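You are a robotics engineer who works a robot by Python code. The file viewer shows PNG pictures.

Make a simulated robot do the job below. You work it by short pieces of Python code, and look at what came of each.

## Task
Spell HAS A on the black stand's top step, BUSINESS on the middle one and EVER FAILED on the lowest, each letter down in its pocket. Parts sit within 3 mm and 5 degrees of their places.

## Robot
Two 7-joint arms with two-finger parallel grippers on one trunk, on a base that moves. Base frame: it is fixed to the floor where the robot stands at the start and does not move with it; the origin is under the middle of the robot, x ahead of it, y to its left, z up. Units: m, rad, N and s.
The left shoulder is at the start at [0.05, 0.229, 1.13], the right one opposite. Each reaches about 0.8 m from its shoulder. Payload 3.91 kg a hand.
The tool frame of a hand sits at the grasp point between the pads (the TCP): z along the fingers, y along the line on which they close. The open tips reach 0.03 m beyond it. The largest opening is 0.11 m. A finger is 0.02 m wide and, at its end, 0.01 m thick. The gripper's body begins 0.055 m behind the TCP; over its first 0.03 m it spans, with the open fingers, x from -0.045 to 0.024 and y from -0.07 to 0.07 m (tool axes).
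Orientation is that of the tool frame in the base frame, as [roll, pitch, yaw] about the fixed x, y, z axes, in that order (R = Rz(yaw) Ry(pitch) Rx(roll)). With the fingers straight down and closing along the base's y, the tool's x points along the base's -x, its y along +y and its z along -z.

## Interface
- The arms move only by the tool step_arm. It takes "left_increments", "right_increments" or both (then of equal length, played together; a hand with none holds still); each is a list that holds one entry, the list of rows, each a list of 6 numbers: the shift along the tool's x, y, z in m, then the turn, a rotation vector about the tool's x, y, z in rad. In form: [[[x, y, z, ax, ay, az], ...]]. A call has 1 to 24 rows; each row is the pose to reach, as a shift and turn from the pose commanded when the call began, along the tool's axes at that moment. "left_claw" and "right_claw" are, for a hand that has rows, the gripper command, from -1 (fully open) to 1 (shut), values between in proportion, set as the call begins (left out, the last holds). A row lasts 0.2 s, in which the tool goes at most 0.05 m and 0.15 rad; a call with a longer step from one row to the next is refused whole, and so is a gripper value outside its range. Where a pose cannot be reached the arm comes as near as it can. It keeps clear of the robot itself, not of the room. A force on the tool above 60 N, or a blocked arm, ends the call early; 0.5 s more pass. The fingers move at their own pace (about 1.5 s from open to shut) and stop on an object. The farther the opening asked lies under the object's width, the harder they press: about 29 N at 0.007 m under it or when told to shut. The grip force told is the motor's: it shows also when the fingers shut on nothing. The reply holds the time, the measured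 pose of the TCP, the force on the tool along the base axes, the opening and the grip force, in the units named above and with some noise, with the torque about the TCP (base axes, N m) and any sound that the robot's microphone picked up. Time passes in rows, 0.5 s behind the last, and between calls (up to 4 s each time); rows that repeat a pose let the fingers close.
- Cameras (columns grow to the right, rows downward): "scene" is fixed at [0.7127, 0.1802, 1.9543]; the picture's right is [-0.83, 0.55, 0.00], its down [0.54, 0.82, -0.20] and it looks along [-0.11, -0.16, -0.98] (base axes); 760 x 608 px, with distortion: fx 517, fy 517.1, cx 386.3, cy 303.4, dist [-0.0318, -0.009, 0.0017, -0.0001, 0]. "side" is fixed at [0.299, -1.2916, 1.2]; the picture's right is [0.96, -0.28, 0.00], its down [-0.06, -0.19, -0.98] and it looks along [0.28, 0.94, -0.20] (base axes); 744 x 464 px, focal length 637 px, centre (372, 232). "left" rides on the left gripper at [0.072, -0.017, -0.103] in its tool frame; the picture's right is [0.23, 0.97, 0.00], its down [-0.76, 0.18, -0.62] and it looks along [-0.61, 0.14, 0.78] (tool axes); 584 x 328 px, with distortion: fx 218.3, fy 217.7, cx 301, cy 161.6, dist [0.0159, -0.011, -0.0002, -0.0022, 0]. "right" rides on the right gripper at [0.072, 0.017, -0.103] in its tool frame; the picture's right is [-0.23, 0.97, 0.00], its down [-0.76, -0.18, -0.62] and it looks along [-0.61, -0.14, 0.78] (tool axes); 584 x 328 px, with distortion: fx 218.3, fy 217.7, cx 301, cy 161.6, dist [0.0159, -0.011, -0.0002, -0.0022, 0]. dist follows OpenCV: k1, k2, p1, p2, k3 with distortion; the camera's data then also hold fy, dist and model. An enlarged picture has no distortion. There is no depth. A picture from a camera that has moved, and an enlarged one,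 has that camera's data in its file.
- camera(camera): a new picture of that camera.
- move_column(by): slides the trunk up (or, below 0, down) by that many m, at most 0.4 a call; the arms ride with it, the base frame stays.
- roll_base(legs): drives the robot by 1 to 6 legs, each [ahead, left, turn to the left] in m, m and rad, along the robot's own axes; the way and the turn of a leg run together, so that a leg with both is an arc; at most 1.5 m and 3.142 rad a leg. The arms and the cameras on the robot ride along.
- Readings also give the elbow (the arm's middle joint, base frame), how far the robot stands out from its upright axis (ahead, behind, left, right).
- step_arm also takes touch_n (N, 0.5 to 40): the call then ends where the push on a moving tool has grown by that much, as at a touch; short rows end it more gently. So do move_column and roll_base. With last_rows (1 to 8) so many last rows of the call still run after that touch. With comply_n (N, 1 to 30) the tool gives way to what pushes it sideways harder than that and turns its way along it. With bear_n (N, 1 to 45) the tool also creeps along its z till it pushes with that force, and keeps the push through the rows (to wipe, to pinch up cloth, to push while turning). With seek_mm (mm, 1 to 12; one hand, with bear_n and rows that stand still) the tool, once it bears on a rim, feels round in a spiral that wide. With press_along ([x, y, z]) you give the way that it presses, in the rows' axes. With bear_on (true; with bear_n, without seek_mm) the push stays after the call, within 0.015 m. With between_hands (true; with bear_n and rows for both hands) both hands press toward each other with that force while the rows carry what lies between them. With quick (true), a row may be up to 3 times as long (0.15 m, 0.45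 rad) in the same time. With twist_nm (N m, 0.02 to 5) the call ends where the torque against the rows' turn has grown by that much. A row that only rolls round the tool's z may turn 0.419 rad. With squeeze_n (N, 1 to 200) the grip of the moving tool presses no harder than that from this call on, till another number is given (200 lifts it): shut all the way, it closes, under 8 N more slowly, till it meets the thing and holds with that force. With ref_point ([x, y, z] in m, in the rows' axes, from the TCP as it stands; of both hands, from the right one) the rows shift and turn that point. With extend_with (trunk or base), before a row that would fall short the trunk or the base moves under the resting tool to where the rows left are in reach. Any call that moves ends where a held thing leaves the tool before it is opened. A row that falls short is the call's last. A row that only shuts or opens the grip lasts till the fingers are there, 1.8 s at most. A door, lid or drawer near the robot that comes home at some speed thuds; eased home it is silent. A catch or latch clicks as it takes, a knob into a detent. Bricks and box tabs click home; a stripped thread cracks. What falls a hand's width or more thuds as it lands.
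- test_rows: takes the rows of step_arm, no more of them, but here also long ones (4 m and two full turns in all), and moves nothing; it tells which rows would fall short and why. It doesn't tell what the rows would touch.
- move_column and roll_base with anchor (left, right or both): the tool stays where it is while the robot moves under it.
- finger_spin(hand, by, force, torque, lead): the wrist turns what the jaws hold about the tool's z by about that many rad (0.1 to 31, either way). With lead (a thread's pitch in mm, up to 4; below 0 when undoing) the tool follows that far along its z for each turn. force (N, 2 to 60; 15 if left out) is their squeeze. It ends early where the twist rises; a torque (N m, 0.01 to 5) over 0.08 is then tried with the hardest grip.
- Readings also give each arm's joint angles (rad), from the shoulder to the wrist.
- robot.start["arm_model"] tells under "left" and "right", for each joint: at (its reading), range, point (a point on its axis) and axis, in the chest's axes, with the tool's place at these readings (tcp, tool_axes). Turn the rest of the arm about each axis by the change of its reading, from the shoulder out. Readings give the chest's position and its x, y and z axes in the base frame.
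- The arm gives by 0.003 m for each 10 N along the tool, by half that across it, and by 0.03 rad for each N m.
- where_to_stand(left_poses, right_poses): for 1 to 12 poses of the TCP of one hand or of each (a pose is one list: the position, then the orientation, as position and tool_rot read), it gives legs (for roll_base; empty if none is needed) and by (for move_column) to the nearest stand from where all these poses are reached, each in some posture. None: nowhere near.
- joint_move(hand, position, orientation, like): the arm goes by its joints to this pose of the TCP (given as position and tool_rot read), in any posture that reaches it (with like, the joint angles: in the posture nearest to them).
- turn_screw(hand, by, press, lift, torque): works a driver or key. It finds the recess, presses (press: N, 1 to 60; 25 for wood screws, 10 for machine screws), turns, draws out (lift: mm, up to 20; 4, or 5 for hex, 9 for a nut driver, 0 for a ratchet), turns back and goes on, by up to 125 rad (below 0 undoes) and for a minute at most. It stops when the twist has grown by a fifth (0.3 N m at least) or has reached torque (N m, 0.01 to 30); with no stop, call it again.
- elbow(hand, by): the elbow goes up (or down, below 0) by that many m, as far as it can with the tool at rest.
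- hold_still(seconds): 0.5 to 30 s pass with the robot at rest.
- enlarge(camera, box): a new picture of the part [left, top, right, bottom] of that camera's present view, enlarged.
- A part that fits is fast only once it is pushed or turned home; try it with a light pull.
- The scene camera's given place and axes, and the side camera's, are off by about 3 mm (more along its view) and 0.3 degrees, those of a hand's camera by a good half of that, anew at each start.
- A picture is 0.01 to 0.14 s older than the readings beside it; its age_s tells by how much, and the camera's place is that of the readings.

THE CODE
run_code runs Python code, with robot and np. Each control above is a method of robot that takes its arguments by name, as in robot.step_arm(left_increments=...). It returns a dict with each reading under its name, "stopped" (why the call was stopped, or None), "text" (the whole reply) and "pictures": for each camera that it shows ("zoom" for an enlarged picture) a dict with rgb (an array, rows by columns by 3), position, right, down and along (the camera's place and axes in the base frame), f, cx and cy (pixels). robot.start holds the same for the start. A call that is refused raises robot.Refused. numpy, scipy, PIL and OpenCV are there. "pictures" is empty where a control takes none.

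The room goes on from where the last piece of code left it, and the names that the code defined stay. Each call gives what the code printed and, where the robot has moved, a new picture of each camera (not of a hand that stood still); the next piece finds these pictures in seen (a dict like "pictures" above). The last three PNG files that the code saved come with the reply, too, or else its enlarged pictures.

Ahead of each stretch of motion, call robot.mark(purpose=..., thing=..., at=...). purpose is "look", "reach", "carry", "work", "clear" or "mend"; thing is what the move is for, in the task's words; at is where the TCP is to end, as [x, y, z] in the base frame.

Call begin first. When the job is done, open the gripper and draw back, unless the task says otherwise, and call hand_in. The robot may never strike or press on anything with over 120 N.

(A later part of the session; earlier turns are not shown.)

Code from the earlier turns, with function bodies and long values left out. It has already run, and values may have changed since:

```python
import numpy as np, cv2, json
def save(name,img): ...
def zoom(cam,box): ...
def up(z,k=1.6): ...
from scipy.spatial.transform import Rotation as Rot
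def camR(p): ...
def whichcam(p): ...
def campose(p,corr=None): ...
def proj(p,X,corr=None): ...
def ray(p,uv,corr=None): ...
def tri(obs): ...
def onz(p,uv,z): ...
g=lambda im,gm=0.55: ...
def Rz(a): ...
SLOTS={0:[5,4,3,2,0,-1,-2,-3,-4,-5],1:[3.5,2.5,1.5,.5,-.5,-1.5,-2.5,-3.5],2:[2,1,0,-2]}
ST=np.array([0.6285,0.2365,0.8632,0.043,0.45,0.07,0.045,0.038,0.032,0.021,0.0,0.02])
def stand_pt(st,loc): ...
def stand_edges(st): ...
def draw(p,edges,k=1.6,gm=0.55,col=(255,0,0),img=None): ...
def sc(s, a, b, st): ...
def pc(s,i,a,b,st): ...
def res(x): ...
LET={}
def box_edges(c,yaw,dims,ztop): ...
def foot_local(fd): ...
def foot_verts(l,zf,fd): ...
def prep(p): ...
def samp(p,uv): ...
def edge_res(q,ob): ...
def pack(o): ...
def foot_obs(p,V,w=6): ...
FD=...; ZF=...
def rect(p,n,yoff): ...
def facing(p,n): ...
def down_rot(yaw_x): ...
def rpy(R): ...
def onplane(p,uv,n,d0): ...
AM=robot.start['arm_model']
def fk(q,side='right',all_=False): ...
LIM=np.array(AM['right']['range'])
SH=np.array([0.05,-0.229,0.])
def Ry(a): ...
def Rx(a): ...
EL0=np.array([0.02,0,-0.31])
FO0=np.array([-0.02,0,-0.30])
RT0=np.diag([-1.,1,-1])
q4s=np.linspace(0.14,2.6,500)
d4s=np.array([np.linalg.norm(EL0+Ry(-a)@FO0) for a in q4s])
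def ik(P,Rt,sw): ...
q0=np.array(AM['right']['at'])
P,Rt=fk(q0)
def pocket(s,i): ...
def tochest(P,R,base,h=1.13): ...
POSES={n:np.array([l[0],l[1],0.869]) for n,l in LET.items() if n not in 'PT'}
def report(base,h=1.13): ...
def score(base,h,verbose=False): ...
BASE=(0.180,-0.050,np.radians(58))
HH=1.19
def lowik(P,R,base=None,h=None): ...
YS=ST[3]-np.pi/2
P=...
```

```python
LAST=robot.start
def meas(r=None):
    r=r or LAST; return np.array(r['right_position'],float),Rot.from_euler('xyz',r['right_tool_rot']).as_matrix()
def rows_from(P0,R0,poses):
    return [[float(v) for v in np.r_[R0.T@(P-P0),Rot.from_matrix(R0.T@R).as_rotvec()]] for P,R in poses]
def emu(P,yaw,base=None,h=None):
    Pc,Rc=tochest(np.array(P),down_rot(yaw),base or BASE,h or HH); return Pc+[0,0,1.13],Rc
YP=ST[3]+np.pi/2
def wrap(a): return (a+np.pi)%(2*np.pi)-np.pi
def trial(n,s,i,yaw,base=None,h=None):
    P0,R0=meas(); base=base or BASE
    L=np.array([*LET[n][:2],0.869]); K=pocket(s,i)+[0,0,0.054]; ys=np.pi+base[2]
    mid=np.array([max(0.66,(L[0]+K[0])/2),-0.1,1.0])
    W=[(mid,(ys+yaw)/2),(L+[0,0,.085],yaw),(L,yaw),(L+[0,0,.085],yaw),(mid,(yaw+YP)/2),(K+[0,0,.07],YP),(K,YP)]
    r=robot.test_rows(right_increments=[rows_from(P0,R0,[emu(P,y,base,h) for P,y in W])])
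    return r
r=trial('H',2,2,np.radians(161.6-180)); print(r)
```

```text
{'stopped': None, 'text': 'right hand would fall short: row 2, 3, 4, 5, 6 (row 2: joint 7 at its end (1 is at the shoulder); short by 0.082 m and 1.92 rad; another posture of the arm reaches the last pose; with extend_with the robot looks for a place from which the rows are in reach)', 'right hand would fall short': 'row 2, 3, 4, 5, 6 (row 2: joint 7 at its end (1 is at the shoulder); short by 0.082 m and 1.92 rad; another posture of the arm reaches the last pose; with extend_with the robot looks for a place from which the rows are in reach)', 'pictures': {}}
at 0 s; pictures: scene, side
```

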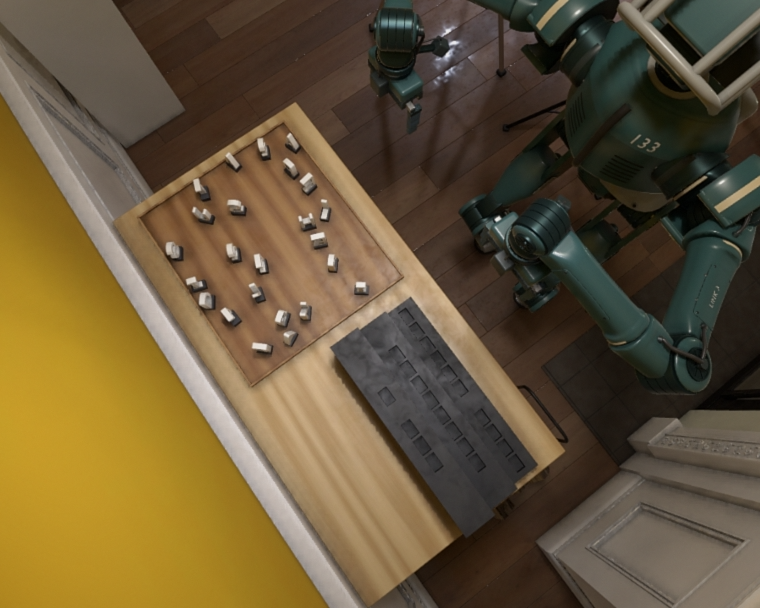

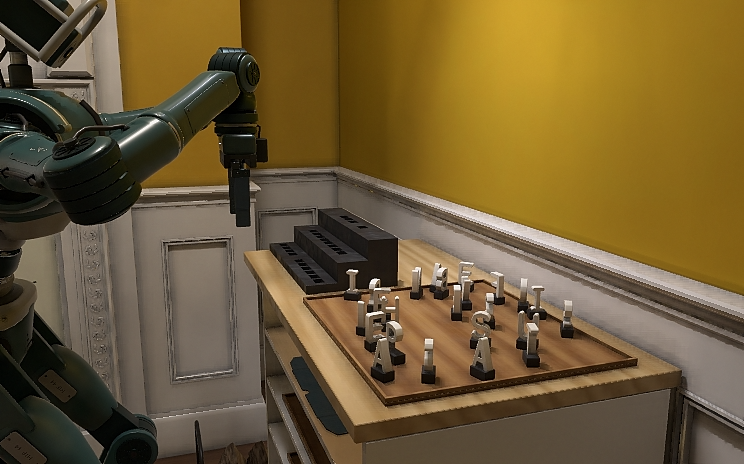

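```python
def trial_rows(W,base,h):
    P0,R0=meas(); ys=np.pi+base[2]; rows=[]
    for P,y in W:
        Pc,_=emu(P,y,base,h); rows.append([*map(float,R0.T@(Pc-P0)),0.,0.,float(-(y-ys))])
    return rows
# tool yaw for each pick (tool x = -letter x); unwrapped about the pocket yaw
PICKYAW={}
for n in POSES:
    if n not in LET: continue
    c=[LET[n][2]+np.pi]+([LET[n][2]] if n[0] in 'AHIUV' else [])
    opts=[]
    for y in c:
        q7=lowik(POSES[n],down_rot(y))[0][6]; qa=lowik(POSES[n],down_rot(YP))[0][6]
        yy=YP-(q7-qa); yy=yy+wrap(y-yy); opts.append((abs(yy-YP),yy,q7))
    _,PICKYAW[n],q7=min(opts); print(n,round(np.degrees(PICKYAW[n]-YP)),round(q7,2),end=' | ')
PLAN=list(zip(['H','A1','S1','A2'],[(2,i) for i in SLOTS[2]]))+list(zip(['B','U','S4','I1','N','E3','S2','S3'],[(1,i) for i in SLOTS[1]]))+list(zip(['E2','V','E1','R','F','A3','I2','L','E4','D'],[(0,i) for i in SLOTS[0]]))
def trial(n,s,i,base=None,h=None):
    base=base or BASE; h=h or HH; yaw=PICKYAW[n]
    L=np.array([*LET[n][:2],0.869]); K=pocket(s,i)+[0,0,0.054]
    mid=np.array([max(0.66,(L[0]+K[0])/2),-0.1,1.0])
    W=[(K+[0,0,.07],YP),(mid,(YP+yaw)/2),(L+[0,0,.085],yaw),(L,yaw),(L+[0,0,.085],yaw),(mid,(yaw+YP)/2),(K+[0,0,.07],YP),(K,YP)]
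    return robot.test_rows(right_increments=[trial_rows(W,base,h)])['text']
print()
for n,(s,i) in PLAN:
    try: print(n,s,i,trial(n,s,i))
    except robot.Refused as e: print(n,'refused',e)
```

```text
A1 18 -2.39 | S1 -26 -1.66 | A2 15 -2.54 | E1 -260 2.85 | L -227 2.55 | S2 52 -2.71 | U 42 -2.75 | S3 -211 1.73 | S4 -25 -1.19 | H 69 -2.54 | E2 68 -2.33 | R -41 -0.18 | I1 52 -1.41 | E3 -205 2.24 | I2 72 -3.0 | D -34 -1.06 | F -176 1.57 | V -16 -1.0 | B -51 -0.12 | N -37 -0.19 | A3 -62 0.14 | E4 47 -2.06 | 
H 2 2 right hand would fall short: row 7, 8 (row 7: joint 1, 2 at its end (1 is at the shoulder); short by 0.025 m and 0.035 rad; another posture of the arm reaches the last pose; with extend_with the robot looks for a place from which the rows are in reach)
A1 2 1 right hand would fall short: row 3, 4, 5, 6 (row 3: joint 2 at its end (1 is at the shoulder); short by 0.251 m and 0.087 rad; another posture of the arm reaches the last pose; with extend_with the robot looks for a place from which the rows are in reach)
S1 2 0 right hand would fall short: row 3, 4, 5, 6 (row 3: joint 2 at its end (1 is at the shoulder); short by 0.242 m and 0.14 rad; another posture of the arm reaches the last pose; with extend_with the robot looks for a place from which the rows are in reach)
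A2 2 -2 every row is in reach
B 1 3.5 every row is in reach
U 1 2.5 every row is in reach
S4 1 1.5 every row is in reach
I1 1 0.5 every row is in reach
N 1 -0.5 every row is in reach
E3 1 -1.5 every row is in reach
S2 1 -2.5 every row is in reach
S3 1 -3.5 every row is in reach
E2 0 5 every row is in reach
V 0 4 every row is in reach
E1 refused 7.0729809444891805 is not a number from -6.98132 to 6.98132
R 0 2 every row is in reach
F 0 0 every row is in reach
A3 0 -1 every row is in reach
I2 0 -2 every row is in reach
L 0 -3 right hand would fall short: row 3, 4, 5, 6 (row 3: joint 2, 4 at its end (1 is at the shoulder); short by 0.056 m and 0.593 rad; another posture of the arm reaches the last pose; with extend_with the robot looks for a place from which the rows are in reach)
E4 0 -4 every row is in reach
D 0 -5 every row is in reach
at 0 s; pictures: scene, side
```

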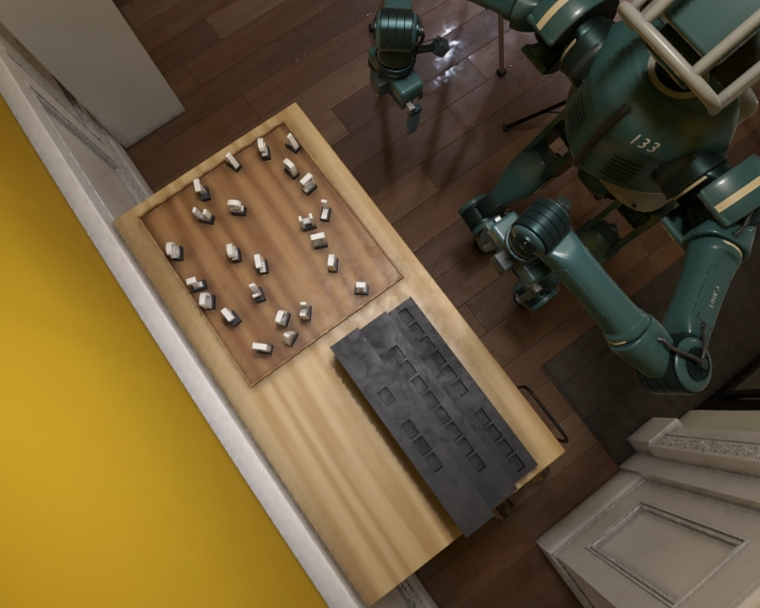

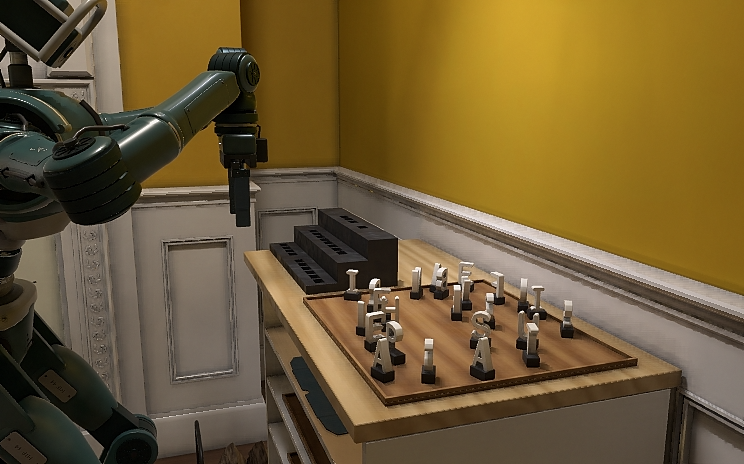

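```python
def swik(P,yaw,base,h,sw=0.0):
    Pc,Rc=tochest(P,down_rot(yaw),base,h); return ik(Pc,Rc,sw)
def pickyaws(base,h):
    out={}
    for n in POSES:
        if n not in LET: continue
        c=[LET[n][2]+np.pi]+([LET[n][2]] if n[0] in 'AHIUV' else []); opts=[]
        r=swik(POSES[n],YP,base,h)
        qa=r[0][6] if r else -1.8
        for y in c:
            q7=wrap(qa-(y-YP)); yy=YP-(q7-qa)
            opts.append((abs(yy-YP)+5*(abs(q7)>2.6),yy,q7))
        _,yy,q7=min(opts); out[n]=(yy,q7)
    return out
def mkbase(psi,Sx,Sy):
    a=np.radians(psi); S=Rz(a)@SH; return (Sx-S[0],Sy-S[1],a)
import re,time
CRIT=[('H',2,2),('A1',2,1),('S3',2,0),('B',1,3.5),('S1',1,-2.5),('E1',0,3),('V',0,4),('E2',0,5),('I2',0,-2),('L',0,-3),('I1',1,0.5),('D',0,-5)]
t0=time.time()
for psi,Sx,Sy,h in ((30,0.365,-0.16,1.21),(35,0.38,-0.16,1.21),(40,0.385,-0.16,1.21),(40,0.38,-0.163,1.19),(35,0.39,-0.16,1.23)):
    base=mkbase(psi,Sx,Sy); PY=pickyaws(base,h); PICKYAW={n:v[0] for n,v in PY.items()}
    print('==',psi,Sx,Sy,h,np.round(base,3))
    for n,s,i in CRIT:
        try: t=trial(n,s,i,base,h)
        except robot.Refused as e: t='refused '+str(e)
        if t!='every row is in reach': print('  ',n,s,i,round(np.degrees(PY[n][0]-YP)),round(PY[n][1],2),t.replace('right hand would fall short: ','').split('; with ext')[0][:150])
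print(time.time()-t0)
```

```text
== 30 0.365 -0.16 1.21 [0.207 0.013 0.524]
   S3 2 0 -211 1.88 row 4 (row 4: joint 4 at its end (1 is at the shoulder); short by 0.011 m and 0.0 rad; another posture of the arm reaches the last pose
   E1 0 3 100 -2.9 row 1, 2, 7, 8 (row 1: the arm would meet the other arm; short by 0.14 m and 0.611 rad; another posture of the arm reaches the last pose
   V 0 4 -16 -0.62 row 1, 2, 3, 7, 8 (row 1: the arm would meet the other arm; short by 0.16 m and 0.663 rad; no clear posture reaches the last pose from here; it does w
   E2 0 5 68 -1.82 row 1, 2, 3, 4, 5, 6, 7, 8 (row 1: the arm would meet the other arm; short by 0.122 m and 0.454 rad; no clear posture reaches the last pose from here;
== 35 0.38 -0.16 1.21 [ 0.208 -0.001  0.611]
   V 0 4 -16 -0.58 row 1, 7 (row 1: the arm would meet the other arm; short by 0.011 m and 0.052 rad; another posture of the arm reaches the last pose
   E2 0 5 68 -1.8 row 1, 7, 8 (row 1: the arm would meet the other arm; short by 0.043 m and 0.175 rad; no clear posture reaches the last pose from here; it does with t
== 40 0.385 -0.16 1.21 [ 0.199 -0.017  0.698]
   E2 0 5 68 -1.8 row 1, 7, 8 (row 1: joint 2 at its end (1 is at the shoulder); short by 0.012 m and 0.052 rad; no clear posture reaches the last pose from here; it do
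   L 0 -3 -227 3.13 row 5 (row 5: joint 2, 7 at its end (1 is at the shoulder); short by 0.011 m and 0.0 rad; another posture of the arm reaches the last pose
== 40 0.38 -0.163 1.19 [ 0.194 -0.02   0.698]
   A1 2 1 18 -1.89 row 7, 8 (row 7: joint 1, 2 at its end (1 is at the shoulder); short by 0.112 m and 0.035 rad; another posture of the arm reaches the last pose
   E2 0 5 68 -1.78 row 1, 7, 8 (row 1: joint 2 at its end (1 is at the shoulder); short by 0.013 m and 0.052 rad; no clear posture reaches the last pose from here; it do
   L 0 -3 133 -3.13 row 3, 5 (row 3: joint 4, 7 at its end (1 is at the shoulder); short by 0.003 m and 0.017 rad; another posture of the arm reaches the last pose
== 35 0.39 -0.16 1.23 [ 0.218 -0.001  0.611]
   V 0 4 -16 -0.57 row 1 (row 1: the arm would meet the other arm; short by 0.011 m and 0.052 rad; another posture of the arm reaches the last pose
   E2 0 5 68 -1.8 row 1, 2, 7, 8 (row 1: the arm would meet the other arm; short by 0.055 m and 0.227 rad; no clear posture reaches the last pose from here; it does wit
35.54074692726135
at 0 s; pictures: scene, side
```

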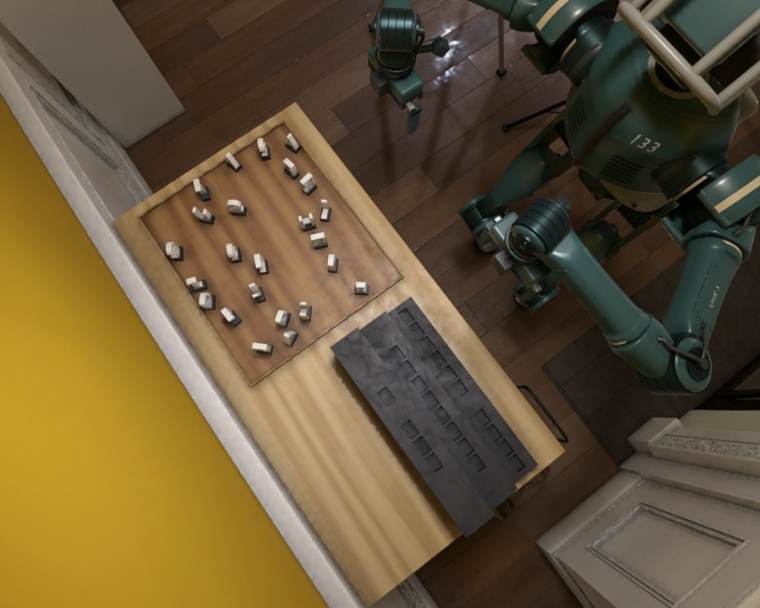

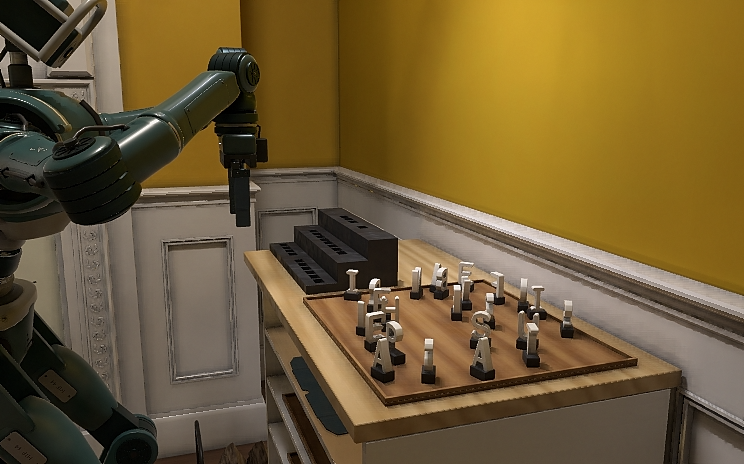

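```python
fl=lambda v:[round(float(x),4) for x in v]
def brief(r):
    print('t',r['clock'],'stop',r['stopped'],'P',r['right_position'],'rot',r['right_tool_rot'],'F',r['right_wrist_force'],'M',r['right_moment'],'w',r['right_width'],'gf',r['right_grasp_force'],'q',r['right_joint angles'],'el',r['right_elbow'],'chest',r['chest position'])
    extra=[l for l in r['text'].split('\n') if not re.match(r'(clock|left_|right_|trunk travel|robot x|stands out|chest )',l)]
    if extra: print('   >>',extra)
robot.mark(purpose='reach',thing='letter H',at=[0.377,-0.299,1.146])
LAST=robot.move_column(by=0.09); print(LAST['text'])
z1=zoom('side',[0,230,372,464]); zb=zoom('scene',[380,60,680,340])
save('a.png',g(up(z1)));save('b.png',g(up(zb)))
```

```text
clock: 1.7
left_position: [0.4066, 0.096, 1.185]
left_tool_rot: [3.141, 0.0, -3.142]
left_wrist_force: [0.1, -0.1, 0.2]
left_moment: [-0.02, 0.0, -0.05]
left_width: 0.11
left_grasp_force: 0.0
left_joint angles: [1.738, 0.515, -1.272, 1.799, -1.33, 1.902, -1.794]
left_elbow: [0.3226, 0.3656, 1.274]
right_position: [0.3767, -0.2981, 1.1448]
right_tool_rot: [-3.141, -0.002, 3.14]
right_wrist_force: [1.3, -0.3, 1.1]
right_moment: [0.01, 0.02, 0.0]
right_width: 0.1098
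right_grasp_force: 0.1
right_joint angles: [1.396, 1.126, -0.96, 2.039, -1.426, 2.009, -2.218]
right_elbow: [0.1972, -0.5035, 1.2071]
trunk travel left (down, up): [-0.44, 0.063]
robot x, y, heading: [0.0038, 0.0007, 0.004]
stands out: [0.451, 0.295, 0.429, 0.572]
chest position: [-0.0002, -0.0, 1.2199]
chest axes: [[1.0, 0.0, -0.0002], [0.0, 1.0, 0.0001], [0.0002, -0.0001, 1.0]]
at 2 s; pictures: scene, right, left, side, a.png, b.png
```

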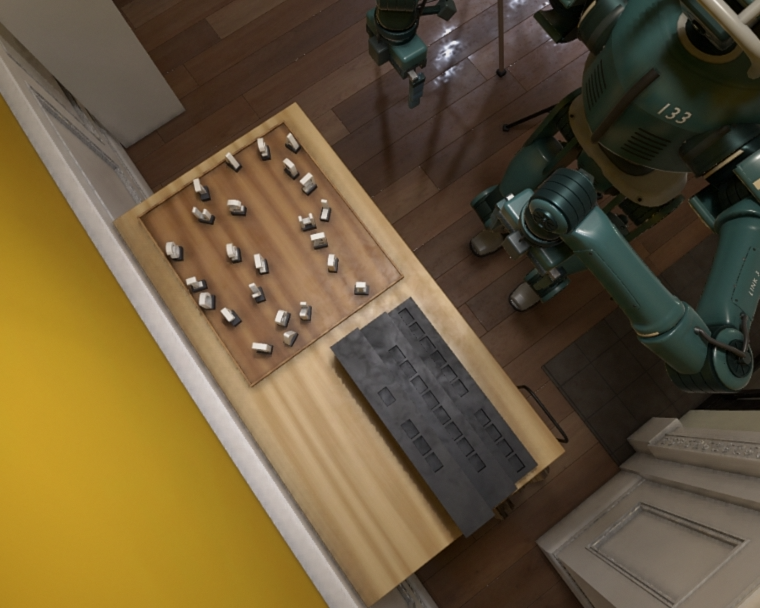

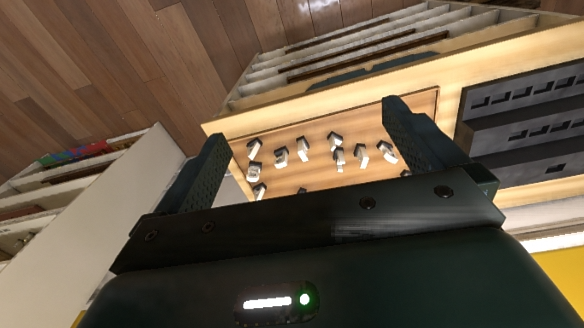

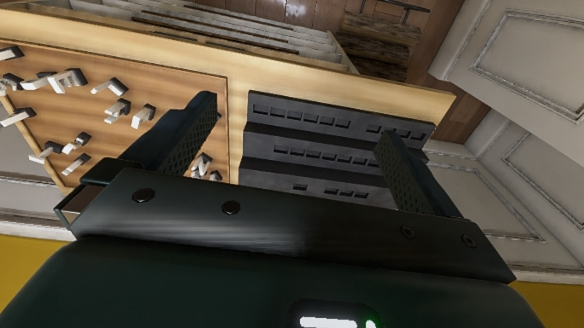

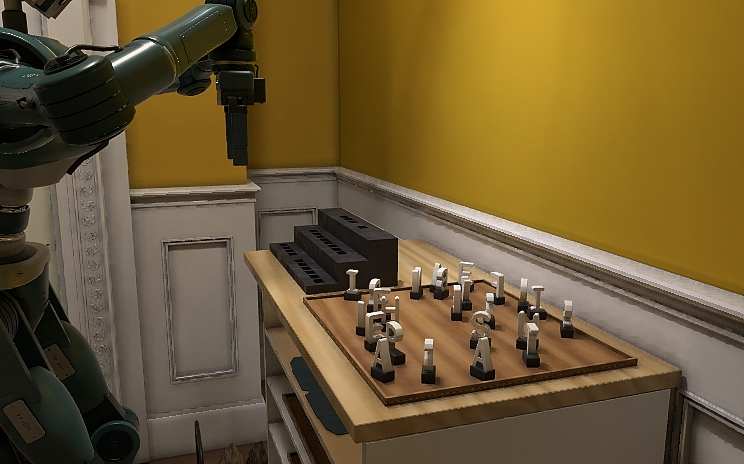

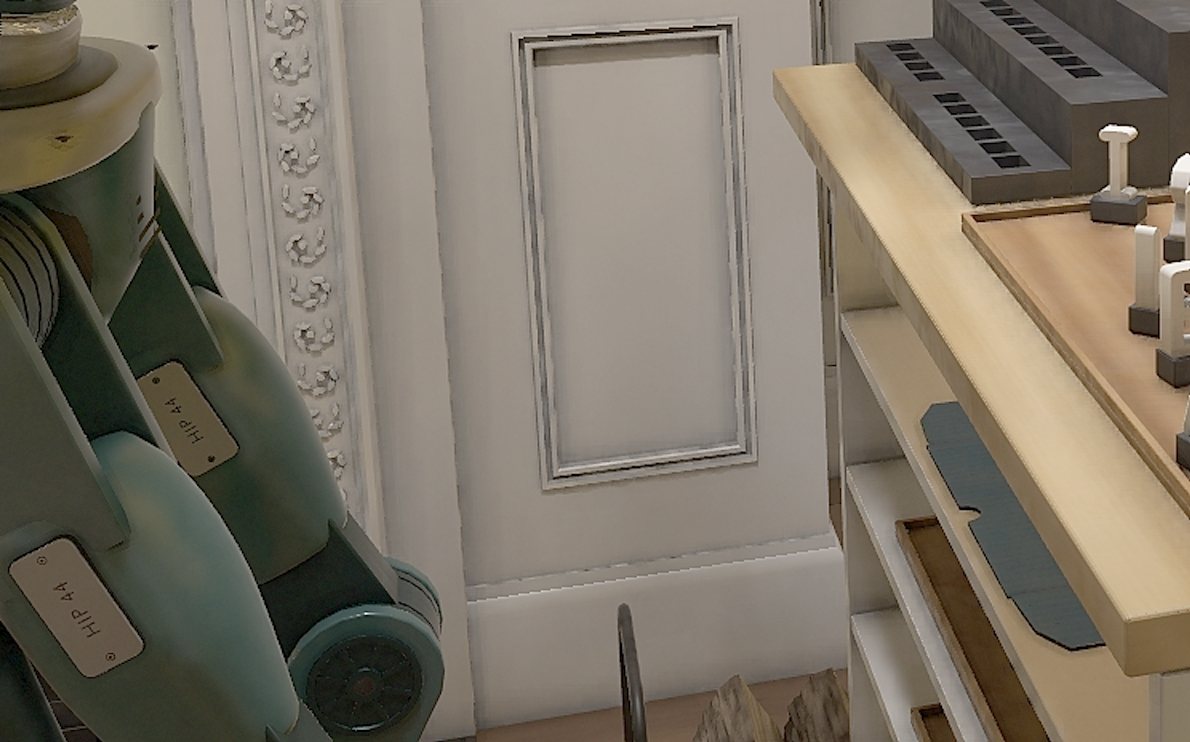

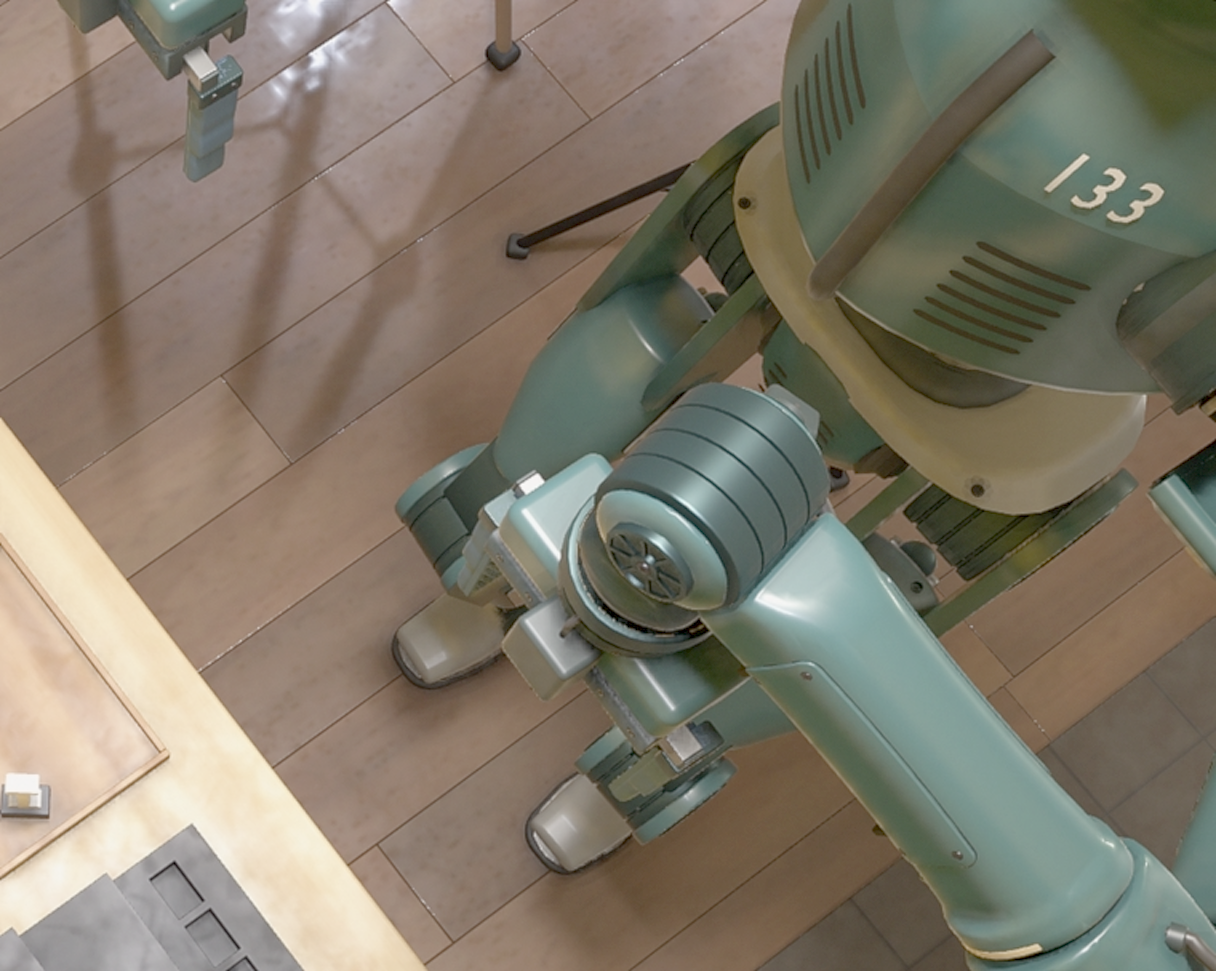

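```python
print(onplane(z1,np.array((444,680))/1.6,[0,1,0],0.09))
for uv in ((396,510),(445,590),(640,843),(577,768)): print(uv,onz(zb,np.array(uv)/1.6,0.465))
for k in range(4):
    r=robot.camera(camera='right'); print(r['text'],list(r.keys()) if k==0 else '',r['pictures']['right']['position'],r['pictures']['right']['along'])
def emu(P,yaw,base=None,h=None):
    Pc,Rc=tochest(np.array(P),down_rot(yaw),base or BASE,h or HH); return Pc+[0,0,1.22],Rc
PLAN=list(zip(['H','A1','S3','A2'],[(2,i) for i in SLOTS[2]]))+list(zip(['B','U','S4','I1','N','E3','S2','S1'],[(1,i) for i in SLOTS[1]]))+list(zip(['E2','V','E1','R','F','A3','I2','L','E4','D'],[(0,i) for i in SLOTS[0]]))
for n,(s,i) in PLAN:
    base=mkbase(38,0.381,-0.185 if s==2 else -0.11); h=1.22
    PY=pickyaws(base,h); PICKYAW={n:v[0] for n,v in PY.items()}
    try: t=trial(n,s,i,base,h)
    except robot.Refused as e: t='refused '+str(e)
    print('  ',n,s,i,round(np.degrees(PY[n][0]-YP)),round(PY[n][1],2),t.replace('right hand would fall short: ','').split('; with ext')[0][:150])
```

```text
[0.1698 0.09   0.4657]
(396, 510) [ 0.1636 -0.1816  0.465 ]
(445, 590) [ 0.1713 -0.0958  0.465 ]
(640, 843) [0.1658 0.1845 0.465 ]
(577, 768) [0.1712 0.1006 0.465 ]
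taken ['stopped', 'text', 'taken', 'pictures'] [ 0.3055 -0.2811  1.247 ] [ 0.6056 -0.1419 -0.783 ]
taken  [ 0.3055 -0.2811  1.247 ] [ 0.6056 -0.1419 -0.783 ]
taken  [ 0.3055 -0.2811  1.247 ] [ 0.6056 -0.1419 -0.783 ]
taken  [ 0.3055 -0.2811  1.247 ] [ 0.6056 -0.1419 -0.783 ]
   H 2 2 69 -1.93 every row is in reach
   A1 2 1 18 -1.83 every row is in reach
   S3 2 0 -211 2.04 every row is in reach
   A2 2 -2 15 -1.85 every row is in reach
   B 1 3.5 -51 0.15 every row is in reach
   U 1 2.5 42 -2.44 every row is in reach
   S4 1 1.5 -25 -0.85 every row is in reach
   I1 1 0.5 52 -1.1 every row is in reach
   N 1 -0.5 -37 0.07 every row is in reach
   E3 1 -1.5 -205 2.52 every row is in reach
   S2 1 -2.5 52 -2.4 every row is in reach
   S1 1 -3.5 -26 -1.34 every row is in reach
   E2 0 5 68 -2.01 every row is in reach
   V 0 4 -16 -0.71 every row is in reach
   E1 0 3 100 -3.11 row 5 (row 5: joint 7 at its end (1 is at the shoulder); short by 0.012 m and 0.0 rad; another posture of the arm reaches the last pose
   R 0 2 -41 0.13 every row is in reach
   F 0 0 -176 1.93 every row is in reach
   A3 0 -1 -62 0.42 every row is in reach
   I2 0 -2 -108 0.34 every row is in reach
   L 0 -3 -227 2.91 every row is in reach
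   E4 0 -4 47 -1.68 every row is in reach
   D 0 -5 -34 -0.81 every row is in reach
at 2 s; pictures: scene, side
```

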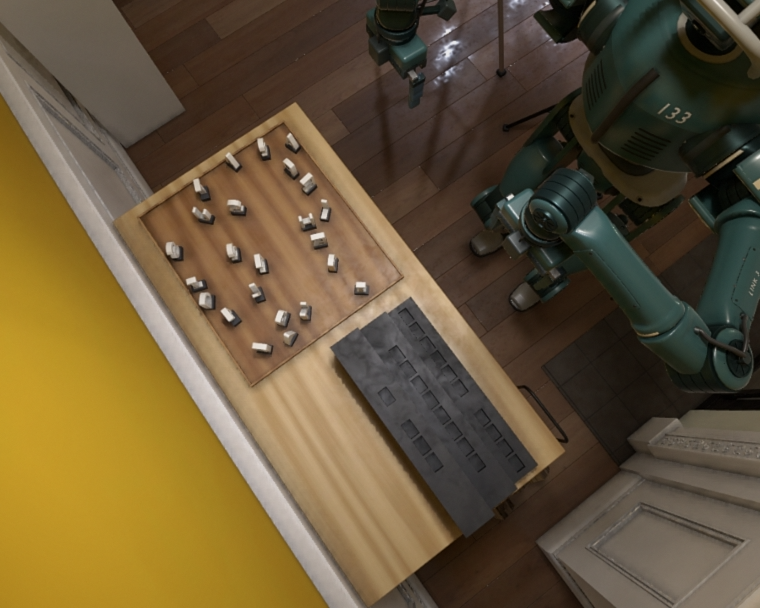

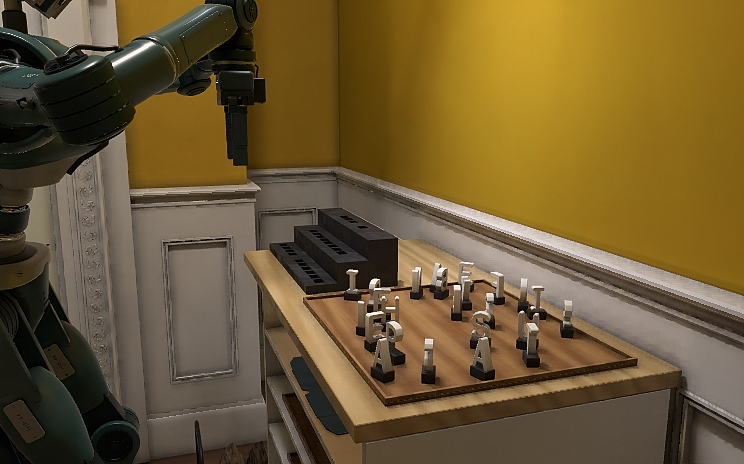

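```python
B1=mkbase(38,0.381,-0.185); th=B1[2]
leg=(Rz(-th/2)@np.array([B1[0],B1[1],0]))[:2]*(th/2)/np.sin(th/2); print(B1,leg)
robot.mark(purpose='reach',thing='letter H',at=fl(Rz(th)@meas()[0]+[B1[0],B1[1],0]))
LAST=robot.roll_base(legs=[[float(leg[0]),float(leg[1]),float(th)]]); print(LAST['text'])
```

```text
(np.float64(0.20061298447008816), np.float64(-0.035328611190343584), np.float64(0.6632251157578453)) [ 0.1815 -0.1005]
clock: 8.1
left_position: [0.4653, 0.2637, 1.1854]
left_tool_rot: [3.14, 0.0, -2.55]
left_wrist_force: [-0.2, 0.1, -0.6]
left_moment: [0.0, 0.02, -0.01]
left_width: 0.11
left_grasp_force: 0.1
left_joint angles: [1.74, 0.515, -1.271, 1.799, -1.33, 1.904, -1.794]
left_elbow: [0.2482, 0.445, 1.2749]
right_position: [0.6599, -0.0765, 1.1449]
right_tool_rot: [3.141, 0.0, -2.553]
right_wrist_force: [0.6, 0.0, 0.4]
right_moment: [0.03, 0.0, 0.0]
right_width: 0.1098
right_grasp_force: 0.1
right_joint angles: [1.398, 1.126, -0.96, 2.039, -1.424, 2.009, -2.218]
right_elbow: [0.6249, -0.3436, 1.2073]
trunk travel left (down, up): [-0.44, 0.063]
robot x, y, heading: [0.1798, -0.039, 0.592]
stands out: [0.451, 0.295, 0.429, 0.572]
chest position: [0.1801, -0.0393, 1.2202]
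chest axes: [[0.8303, 0.5574, 0.0], [-0.5574, 0.8303, 0.0], [0.0, 0.0, 1.0]]
stops so far: 1
stopped in leg 1: the robot was blocked (the scanner: something stands in the base's way); the commanded pose is now the measured one
at 8 s; pictures: scene, right, left, side
```

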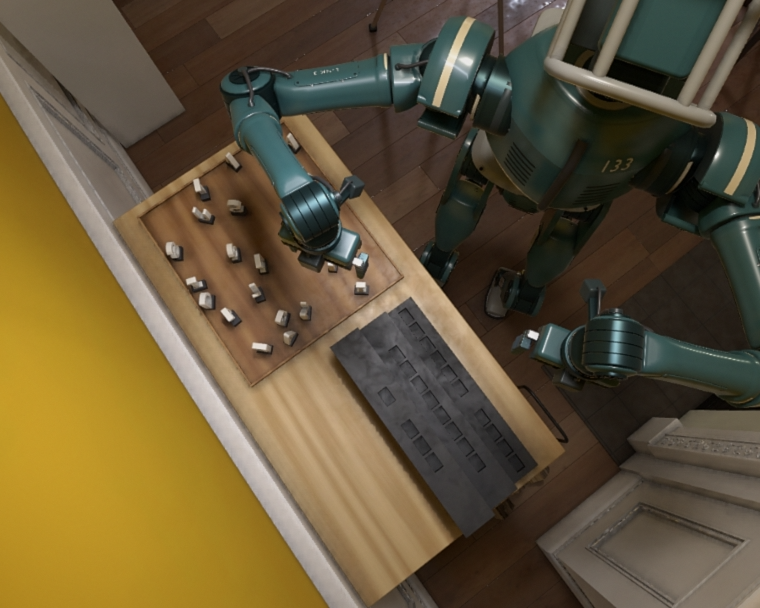

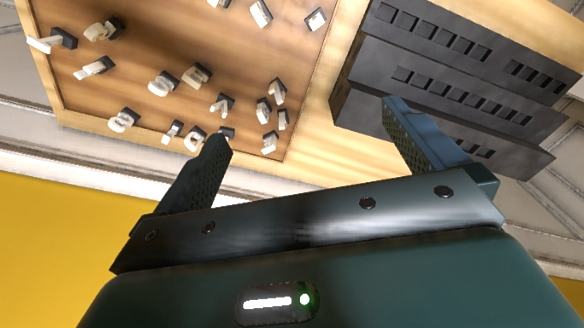

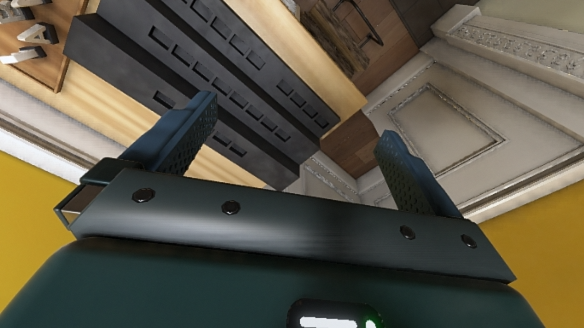

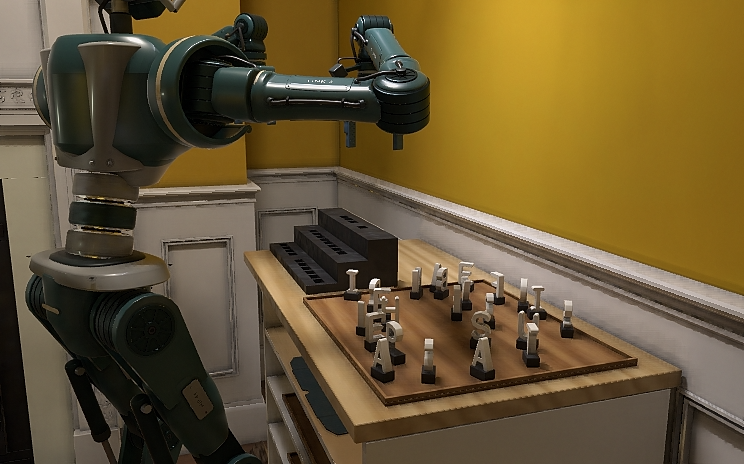

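```python
def curbase(r=None):
    r=r or LAST; c=r['chest position']; a=np.array(r['chest axes'])[0]; return (c[0],c[1],np.arctan2(a[1],a[0])),c[2]
def emu(P,yaw,base=None,h=None):
    Pc,Rc=tochest(np.array(P),down_rot(yaw),base or BASE,h or HH); cb,ch=curbase(); return Rz(cb[2])@Pc+[cb[0],cb[1],ch],Rz(cb[2])@Rc
cb,ch=curbase(); print(cb,ch,Rz(cb[2])@SH+[cb[0],cb[1],ch])
def tr(base,h,items):
    global PICKYAW
    PY=pickyaws(base,h); PICKYAW={n:v[0] for n,v in PY.items()}
    print('== psi',round(np.degrees(base[2])),'S',Rz(base[2])@SH+[base[0],base[1],h],'B',np.round(base[:2],3))
    for n,s,i in items:
        try: t=trial(n,s,i,base,h)
        except robot.Refused as e: t='refused '+str(e)
        print('  ',n,s,i,round(np.degrees(PY[n][0]-YP)),round(PY[n][1],2),t.replace('right hand would fall short: ','').split('; with ext')[0][:170])
TOP=[('H',2,2),('A1',2,1),('S3',2,0),('A2',2,-2)]
tr(cb,ch,TOP)
tr(cb,1.16,TOP)
tr(mkbase(48,0.378,-0.19),1.22,TOP)
tr(mkbase(52,0.385,-0.18),1.22,TOP+[('A3',2,1)])
```

```text
(0.1801, -0.0393, np.float64(0.5912197208841667)) 1.2202 [ 0.3493 -0.2016  1.2202]
== psi 34 S [ 0.3493 -0.2016  1.2202] B [ 0.18  -0.039]
   H 2 2 69 -1.9 row 1, 7, 8 (row 1: the arm is stretched; short by 0.016 m and 0.07 rad; no clear posture reaches the last pose from here; it does with the base 0.1 m ahead and 0.0 to th
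   A1 2 1 18 -1.74 every row is in reach
   S3 2 0 -211 1.88 row 4 (row 4: the arm is stretched; short by 0.022 m and 0.0 rad; another posture of the arm reaches the last pose
   A2 2 -2 15 -1.81 every row is in reach
== psi 34 S [ 0.3493 -0.2016  1.16  ] B [ 0.18  -0.039]
   H 2 2 69 -1.88 row 1, 7, 8 (row 1: the arm is stretched; short by 0.02 m and 0.087 rad; no clear posture reaches the last pose from here; it does with the base 0.1 m ahead and 0.0 to th
   A1 2 1 18 -1.72 every row is in reach
   S3 2 0 -211 1.97 every row is in reach
   A2 2 -2 15 -1.79 every row is in reach
== psi 48 S [ 0.378 -0.19   1.22 ] B [ 0.174 -0.074]
   H 2 2 69 -1.91 every row is in reach
   A1 2 1 18 -1.81 row 7, 8 (row 7: joint 1, 2 at its end (1 is at the shoulder); short by 0.106 m and 0.035 rad; another posture of the arm reaches the last pose
   S3 2 0 -211 2.04 every row is in reach
   A2 2 -2 15 -1.84 every row is in reach
== psi 52 S [ 0.385 -0.18   1.22 ] B [ 0.174 -0.078]
   H 2 2 69 -1.95 every row is in reach
   A1 2 1 18 -1.86 row 7, 8 (row 7: joint 1, 2 at its end (1 is at the shoulder); short by 0.076 m and 0.035 rad; another posture of the arm reaches the last pose
   S3 2 0 -211 2.05 every row is in reach
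   A2 2 -2 15 -1.87 every row is in reach
   A3 2 1 -62 0.56 every row is in reach
at 8 s; pictures: scene, side
```

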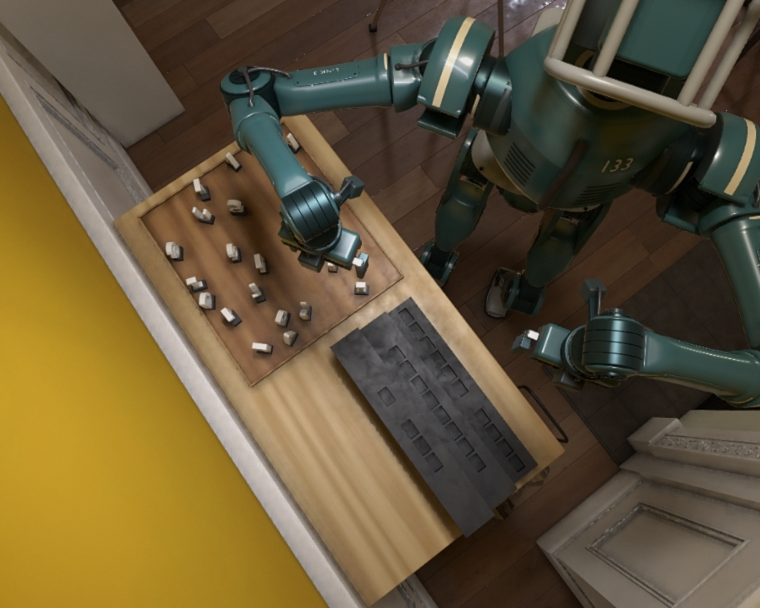

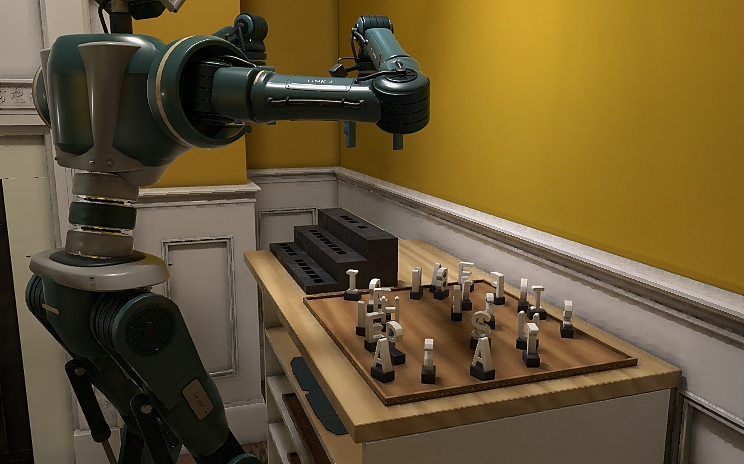

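```python
tr(mkbase(55,0.382,-0.175),1.22,[('H',2,2),('A3',2,1),('S3',2,0),('A2',2,-2),('B',1,3.5),('U',1,2.5),('S4',1,1.5),('I2',1,.5),('N',1,-.5),('E3',1,-1.5),('S2',1,-2.5),('S1',1,-3.5)])
tr(mkbase(38,0.348,-0.115),1.19,[('S1',1,-3.5),('E2',0,5),('V',0,4),('E4',0,3),('R',0,2),('F',0,0),('A1',0,-1),('I1',0,-2),('L',0,-3),('E1',0,-4),('D',0,-5)])
```

```text
== psi 55 S [ 0.382 -0.175  1.22 ] B [ 0.166 -0.085]
   H 2 2 69 -1.97 every row is in reach
   A3 2 1 -62 0.54 every row is in reach
   S3 2 0 -211 2.01 every row is in reach
   A2 2 -2 15 -1.89 every row is in reach
   B 1 3.5 -51 0.29 every row is in reach
   U 1 2.5 42 -2.21 every row is in reach
   S4 1 1.5 -25 -0.66 every row is in reach
   I2 1 0.5 -108 0.54 every row is in reach
   N 1 -0.5 -37 0.23 every row is in reach
   E3 1 -1.5 -205 2.71 every row is in reach
   S2 1 -2.5 52 -2.19 every row is in reach
   S1 1 -3.5 -26 -1.12 every row is in reach
== psi 38 S [ 0.348 -0.115  1.19 ] B [0.168 0.035]
   S1 1 -3.5 -26 -1.3 every row is in reach
   E2 0 5 68 -2.0 every row is in reach
   V 0 4 -16 -0.76 every row is in reach
   E4 0 3 47 -1.77 every row is in reach
   R 0 2 -41 0.12 every row is in reach
   F 0 0 -176 1.84 every row is in reach
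   A1 0 -1 18 -2.02 every row is in reach
   I1 0 -2 52 -1.16 every row is in reach
   L 0 -3 -227 2.95 every row is in reach
   E1 0 -4 100 -3.05 every row is in reach
   D 0 -5 -34 -0.93 every row is in reach
at 8 s; pictures: scene, side
```

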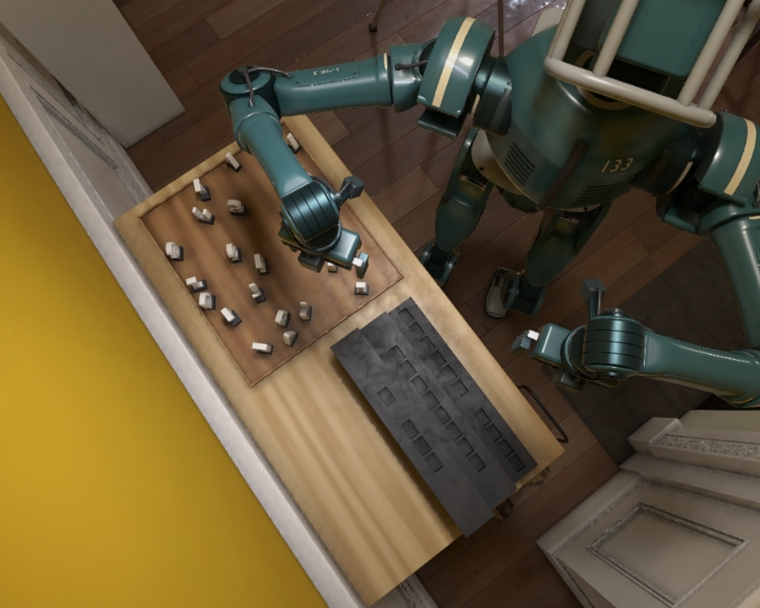

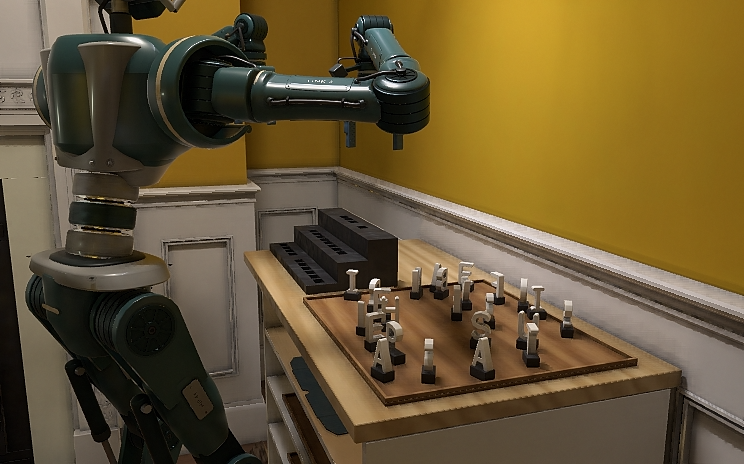

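```python
def drive(B,thing):
    global LAST
    cb,ch=curbase(); th=B[2]-cb[2]; d=Rz(-cb[2])@np.array([B[0]-cb[0],B[1]-cb[1],0])
    leg=(Rz(-th/2)@d)[:2]*((th/2)/np.sin(th/2) if abs(th)>1e-6 else 1)
    robot.mark(purpose='reach',thing=thing,at=fl(Rz(th)@(meas()[0]-[cb[0],cb[1],0])+[B[0],B[1],0]))
    LAST=robot.roll_base(legs=[[float(leg[0]),float(leg[1]),float(th)]]); brief(LAST)
    cb,ch=curbase(); print(cb,'shoulder',Rz(cb[2])@SH+[cb[0],cb[1],ch])
drive(mkbase(55,0.382,-0.175),'letter H')
```

```text
t 9.5 stop None P [0.6249, 0.0536, 1.1463] rot [3.141, 0.001, -2.177] F [0.4, 0.0, -0.3] M [-0.01, -0.01, 0.0] w 0.1098 gf 0.0 q [1.398, 1.124, -0.96, 2.039, -1.424, 2.011, -2.218] el [0.6908, -0.2074, 1.2062] chest [0.1658, -0.0858, 1.2209]
   >> ['stops so far: 1']
(0.1658, -0.0858, np.float64(0.9646255050371467)) shoulder [ 0.3825 -0.1752  1.2209]
at 9 s; pictures: scene, right, left, side
```

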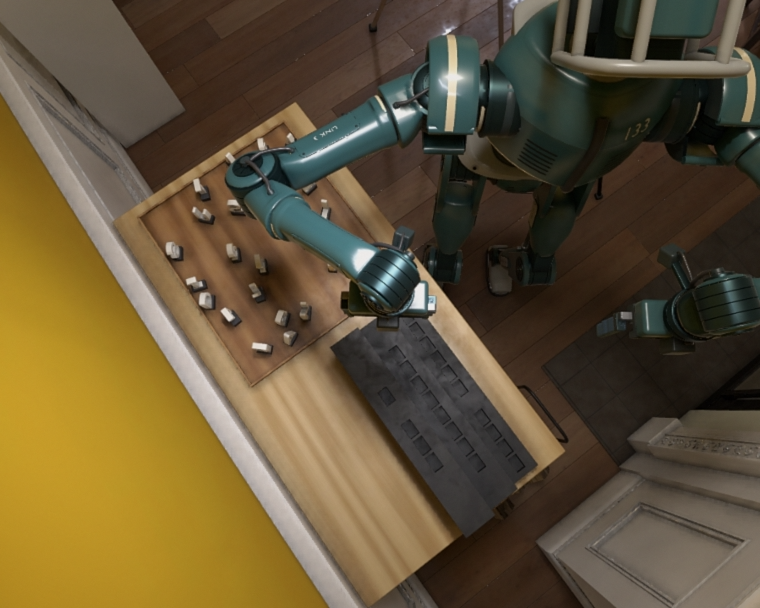

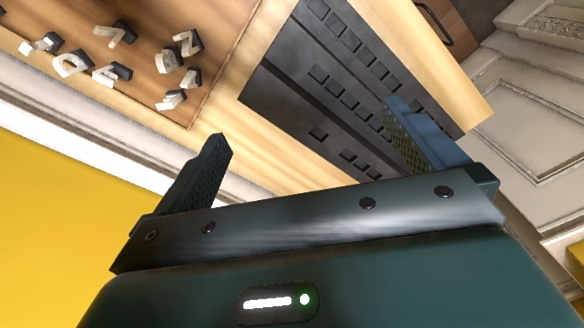

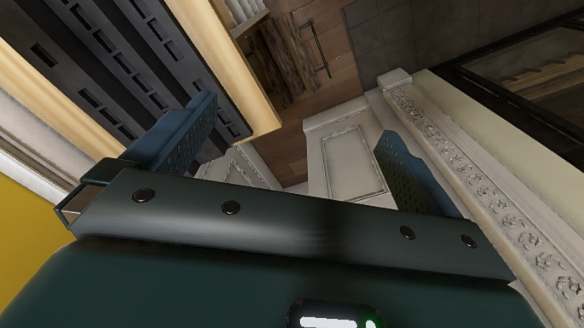

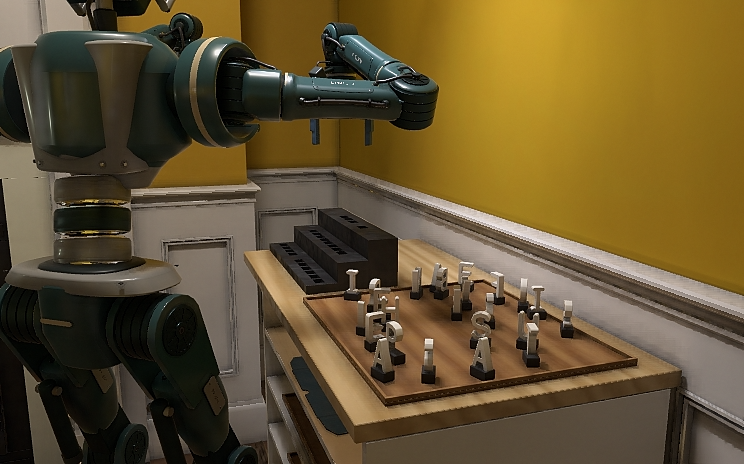

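```python
VIEWS=[]
zf1=zoom('side',[285,85,409,163]); 
h1=zoom('right',[225,0,465,200]); h2=zoom('right',[60,0,270,150])
print({a:(b if a!='rgb' else b.shape) for a,b in h1.items()})
P,R=meas()
def finger_edges(P,R,w,t=0.01):
    E=[]
    for s in(-1,1):
        c=[[a*0.01,s*(w/2+b*t),0.03] for a,b in((-1,0),(1,0),(1,1),(-1,1))]
        for k in range(4):
            E.append((P+R@c[k],P+R@c[(k+1)%4])); E.append((P+R@c[k],P+R@(np.array(c[k])-[0,0,0.025])))
    return E
save('a.png',draw(zf1,finger_edges(P,R,0.11)))
EL=lambda:sum([box_edges(v,v[2],FD[:3],ZF) for v in LET.values()],[])
save('b.png',draw(h1,stand_edges(ST)+finger_edges(P,R,0.11),k=2.2));save('c.png',draw(h2,EL()+finger_edges(P,R,0.11),k=2.2))
```

```text
{'position': array([0.5707, 0.0041, 1.2497]), 'right': array([-0.6703,  0.7421, -0.0012]), 'down': array([0.5795, 0.5244, 0.6238]), 'along': array([ 0.4636,  0.4174, -0.7816]), 'f': 356.6, 'cx': 219.4, 'cy': 264.2, 'age_s': 0.128, 'rgb': (327, 584, 3)}
at 9 s; pictures: a.png, b.png, c.png
```

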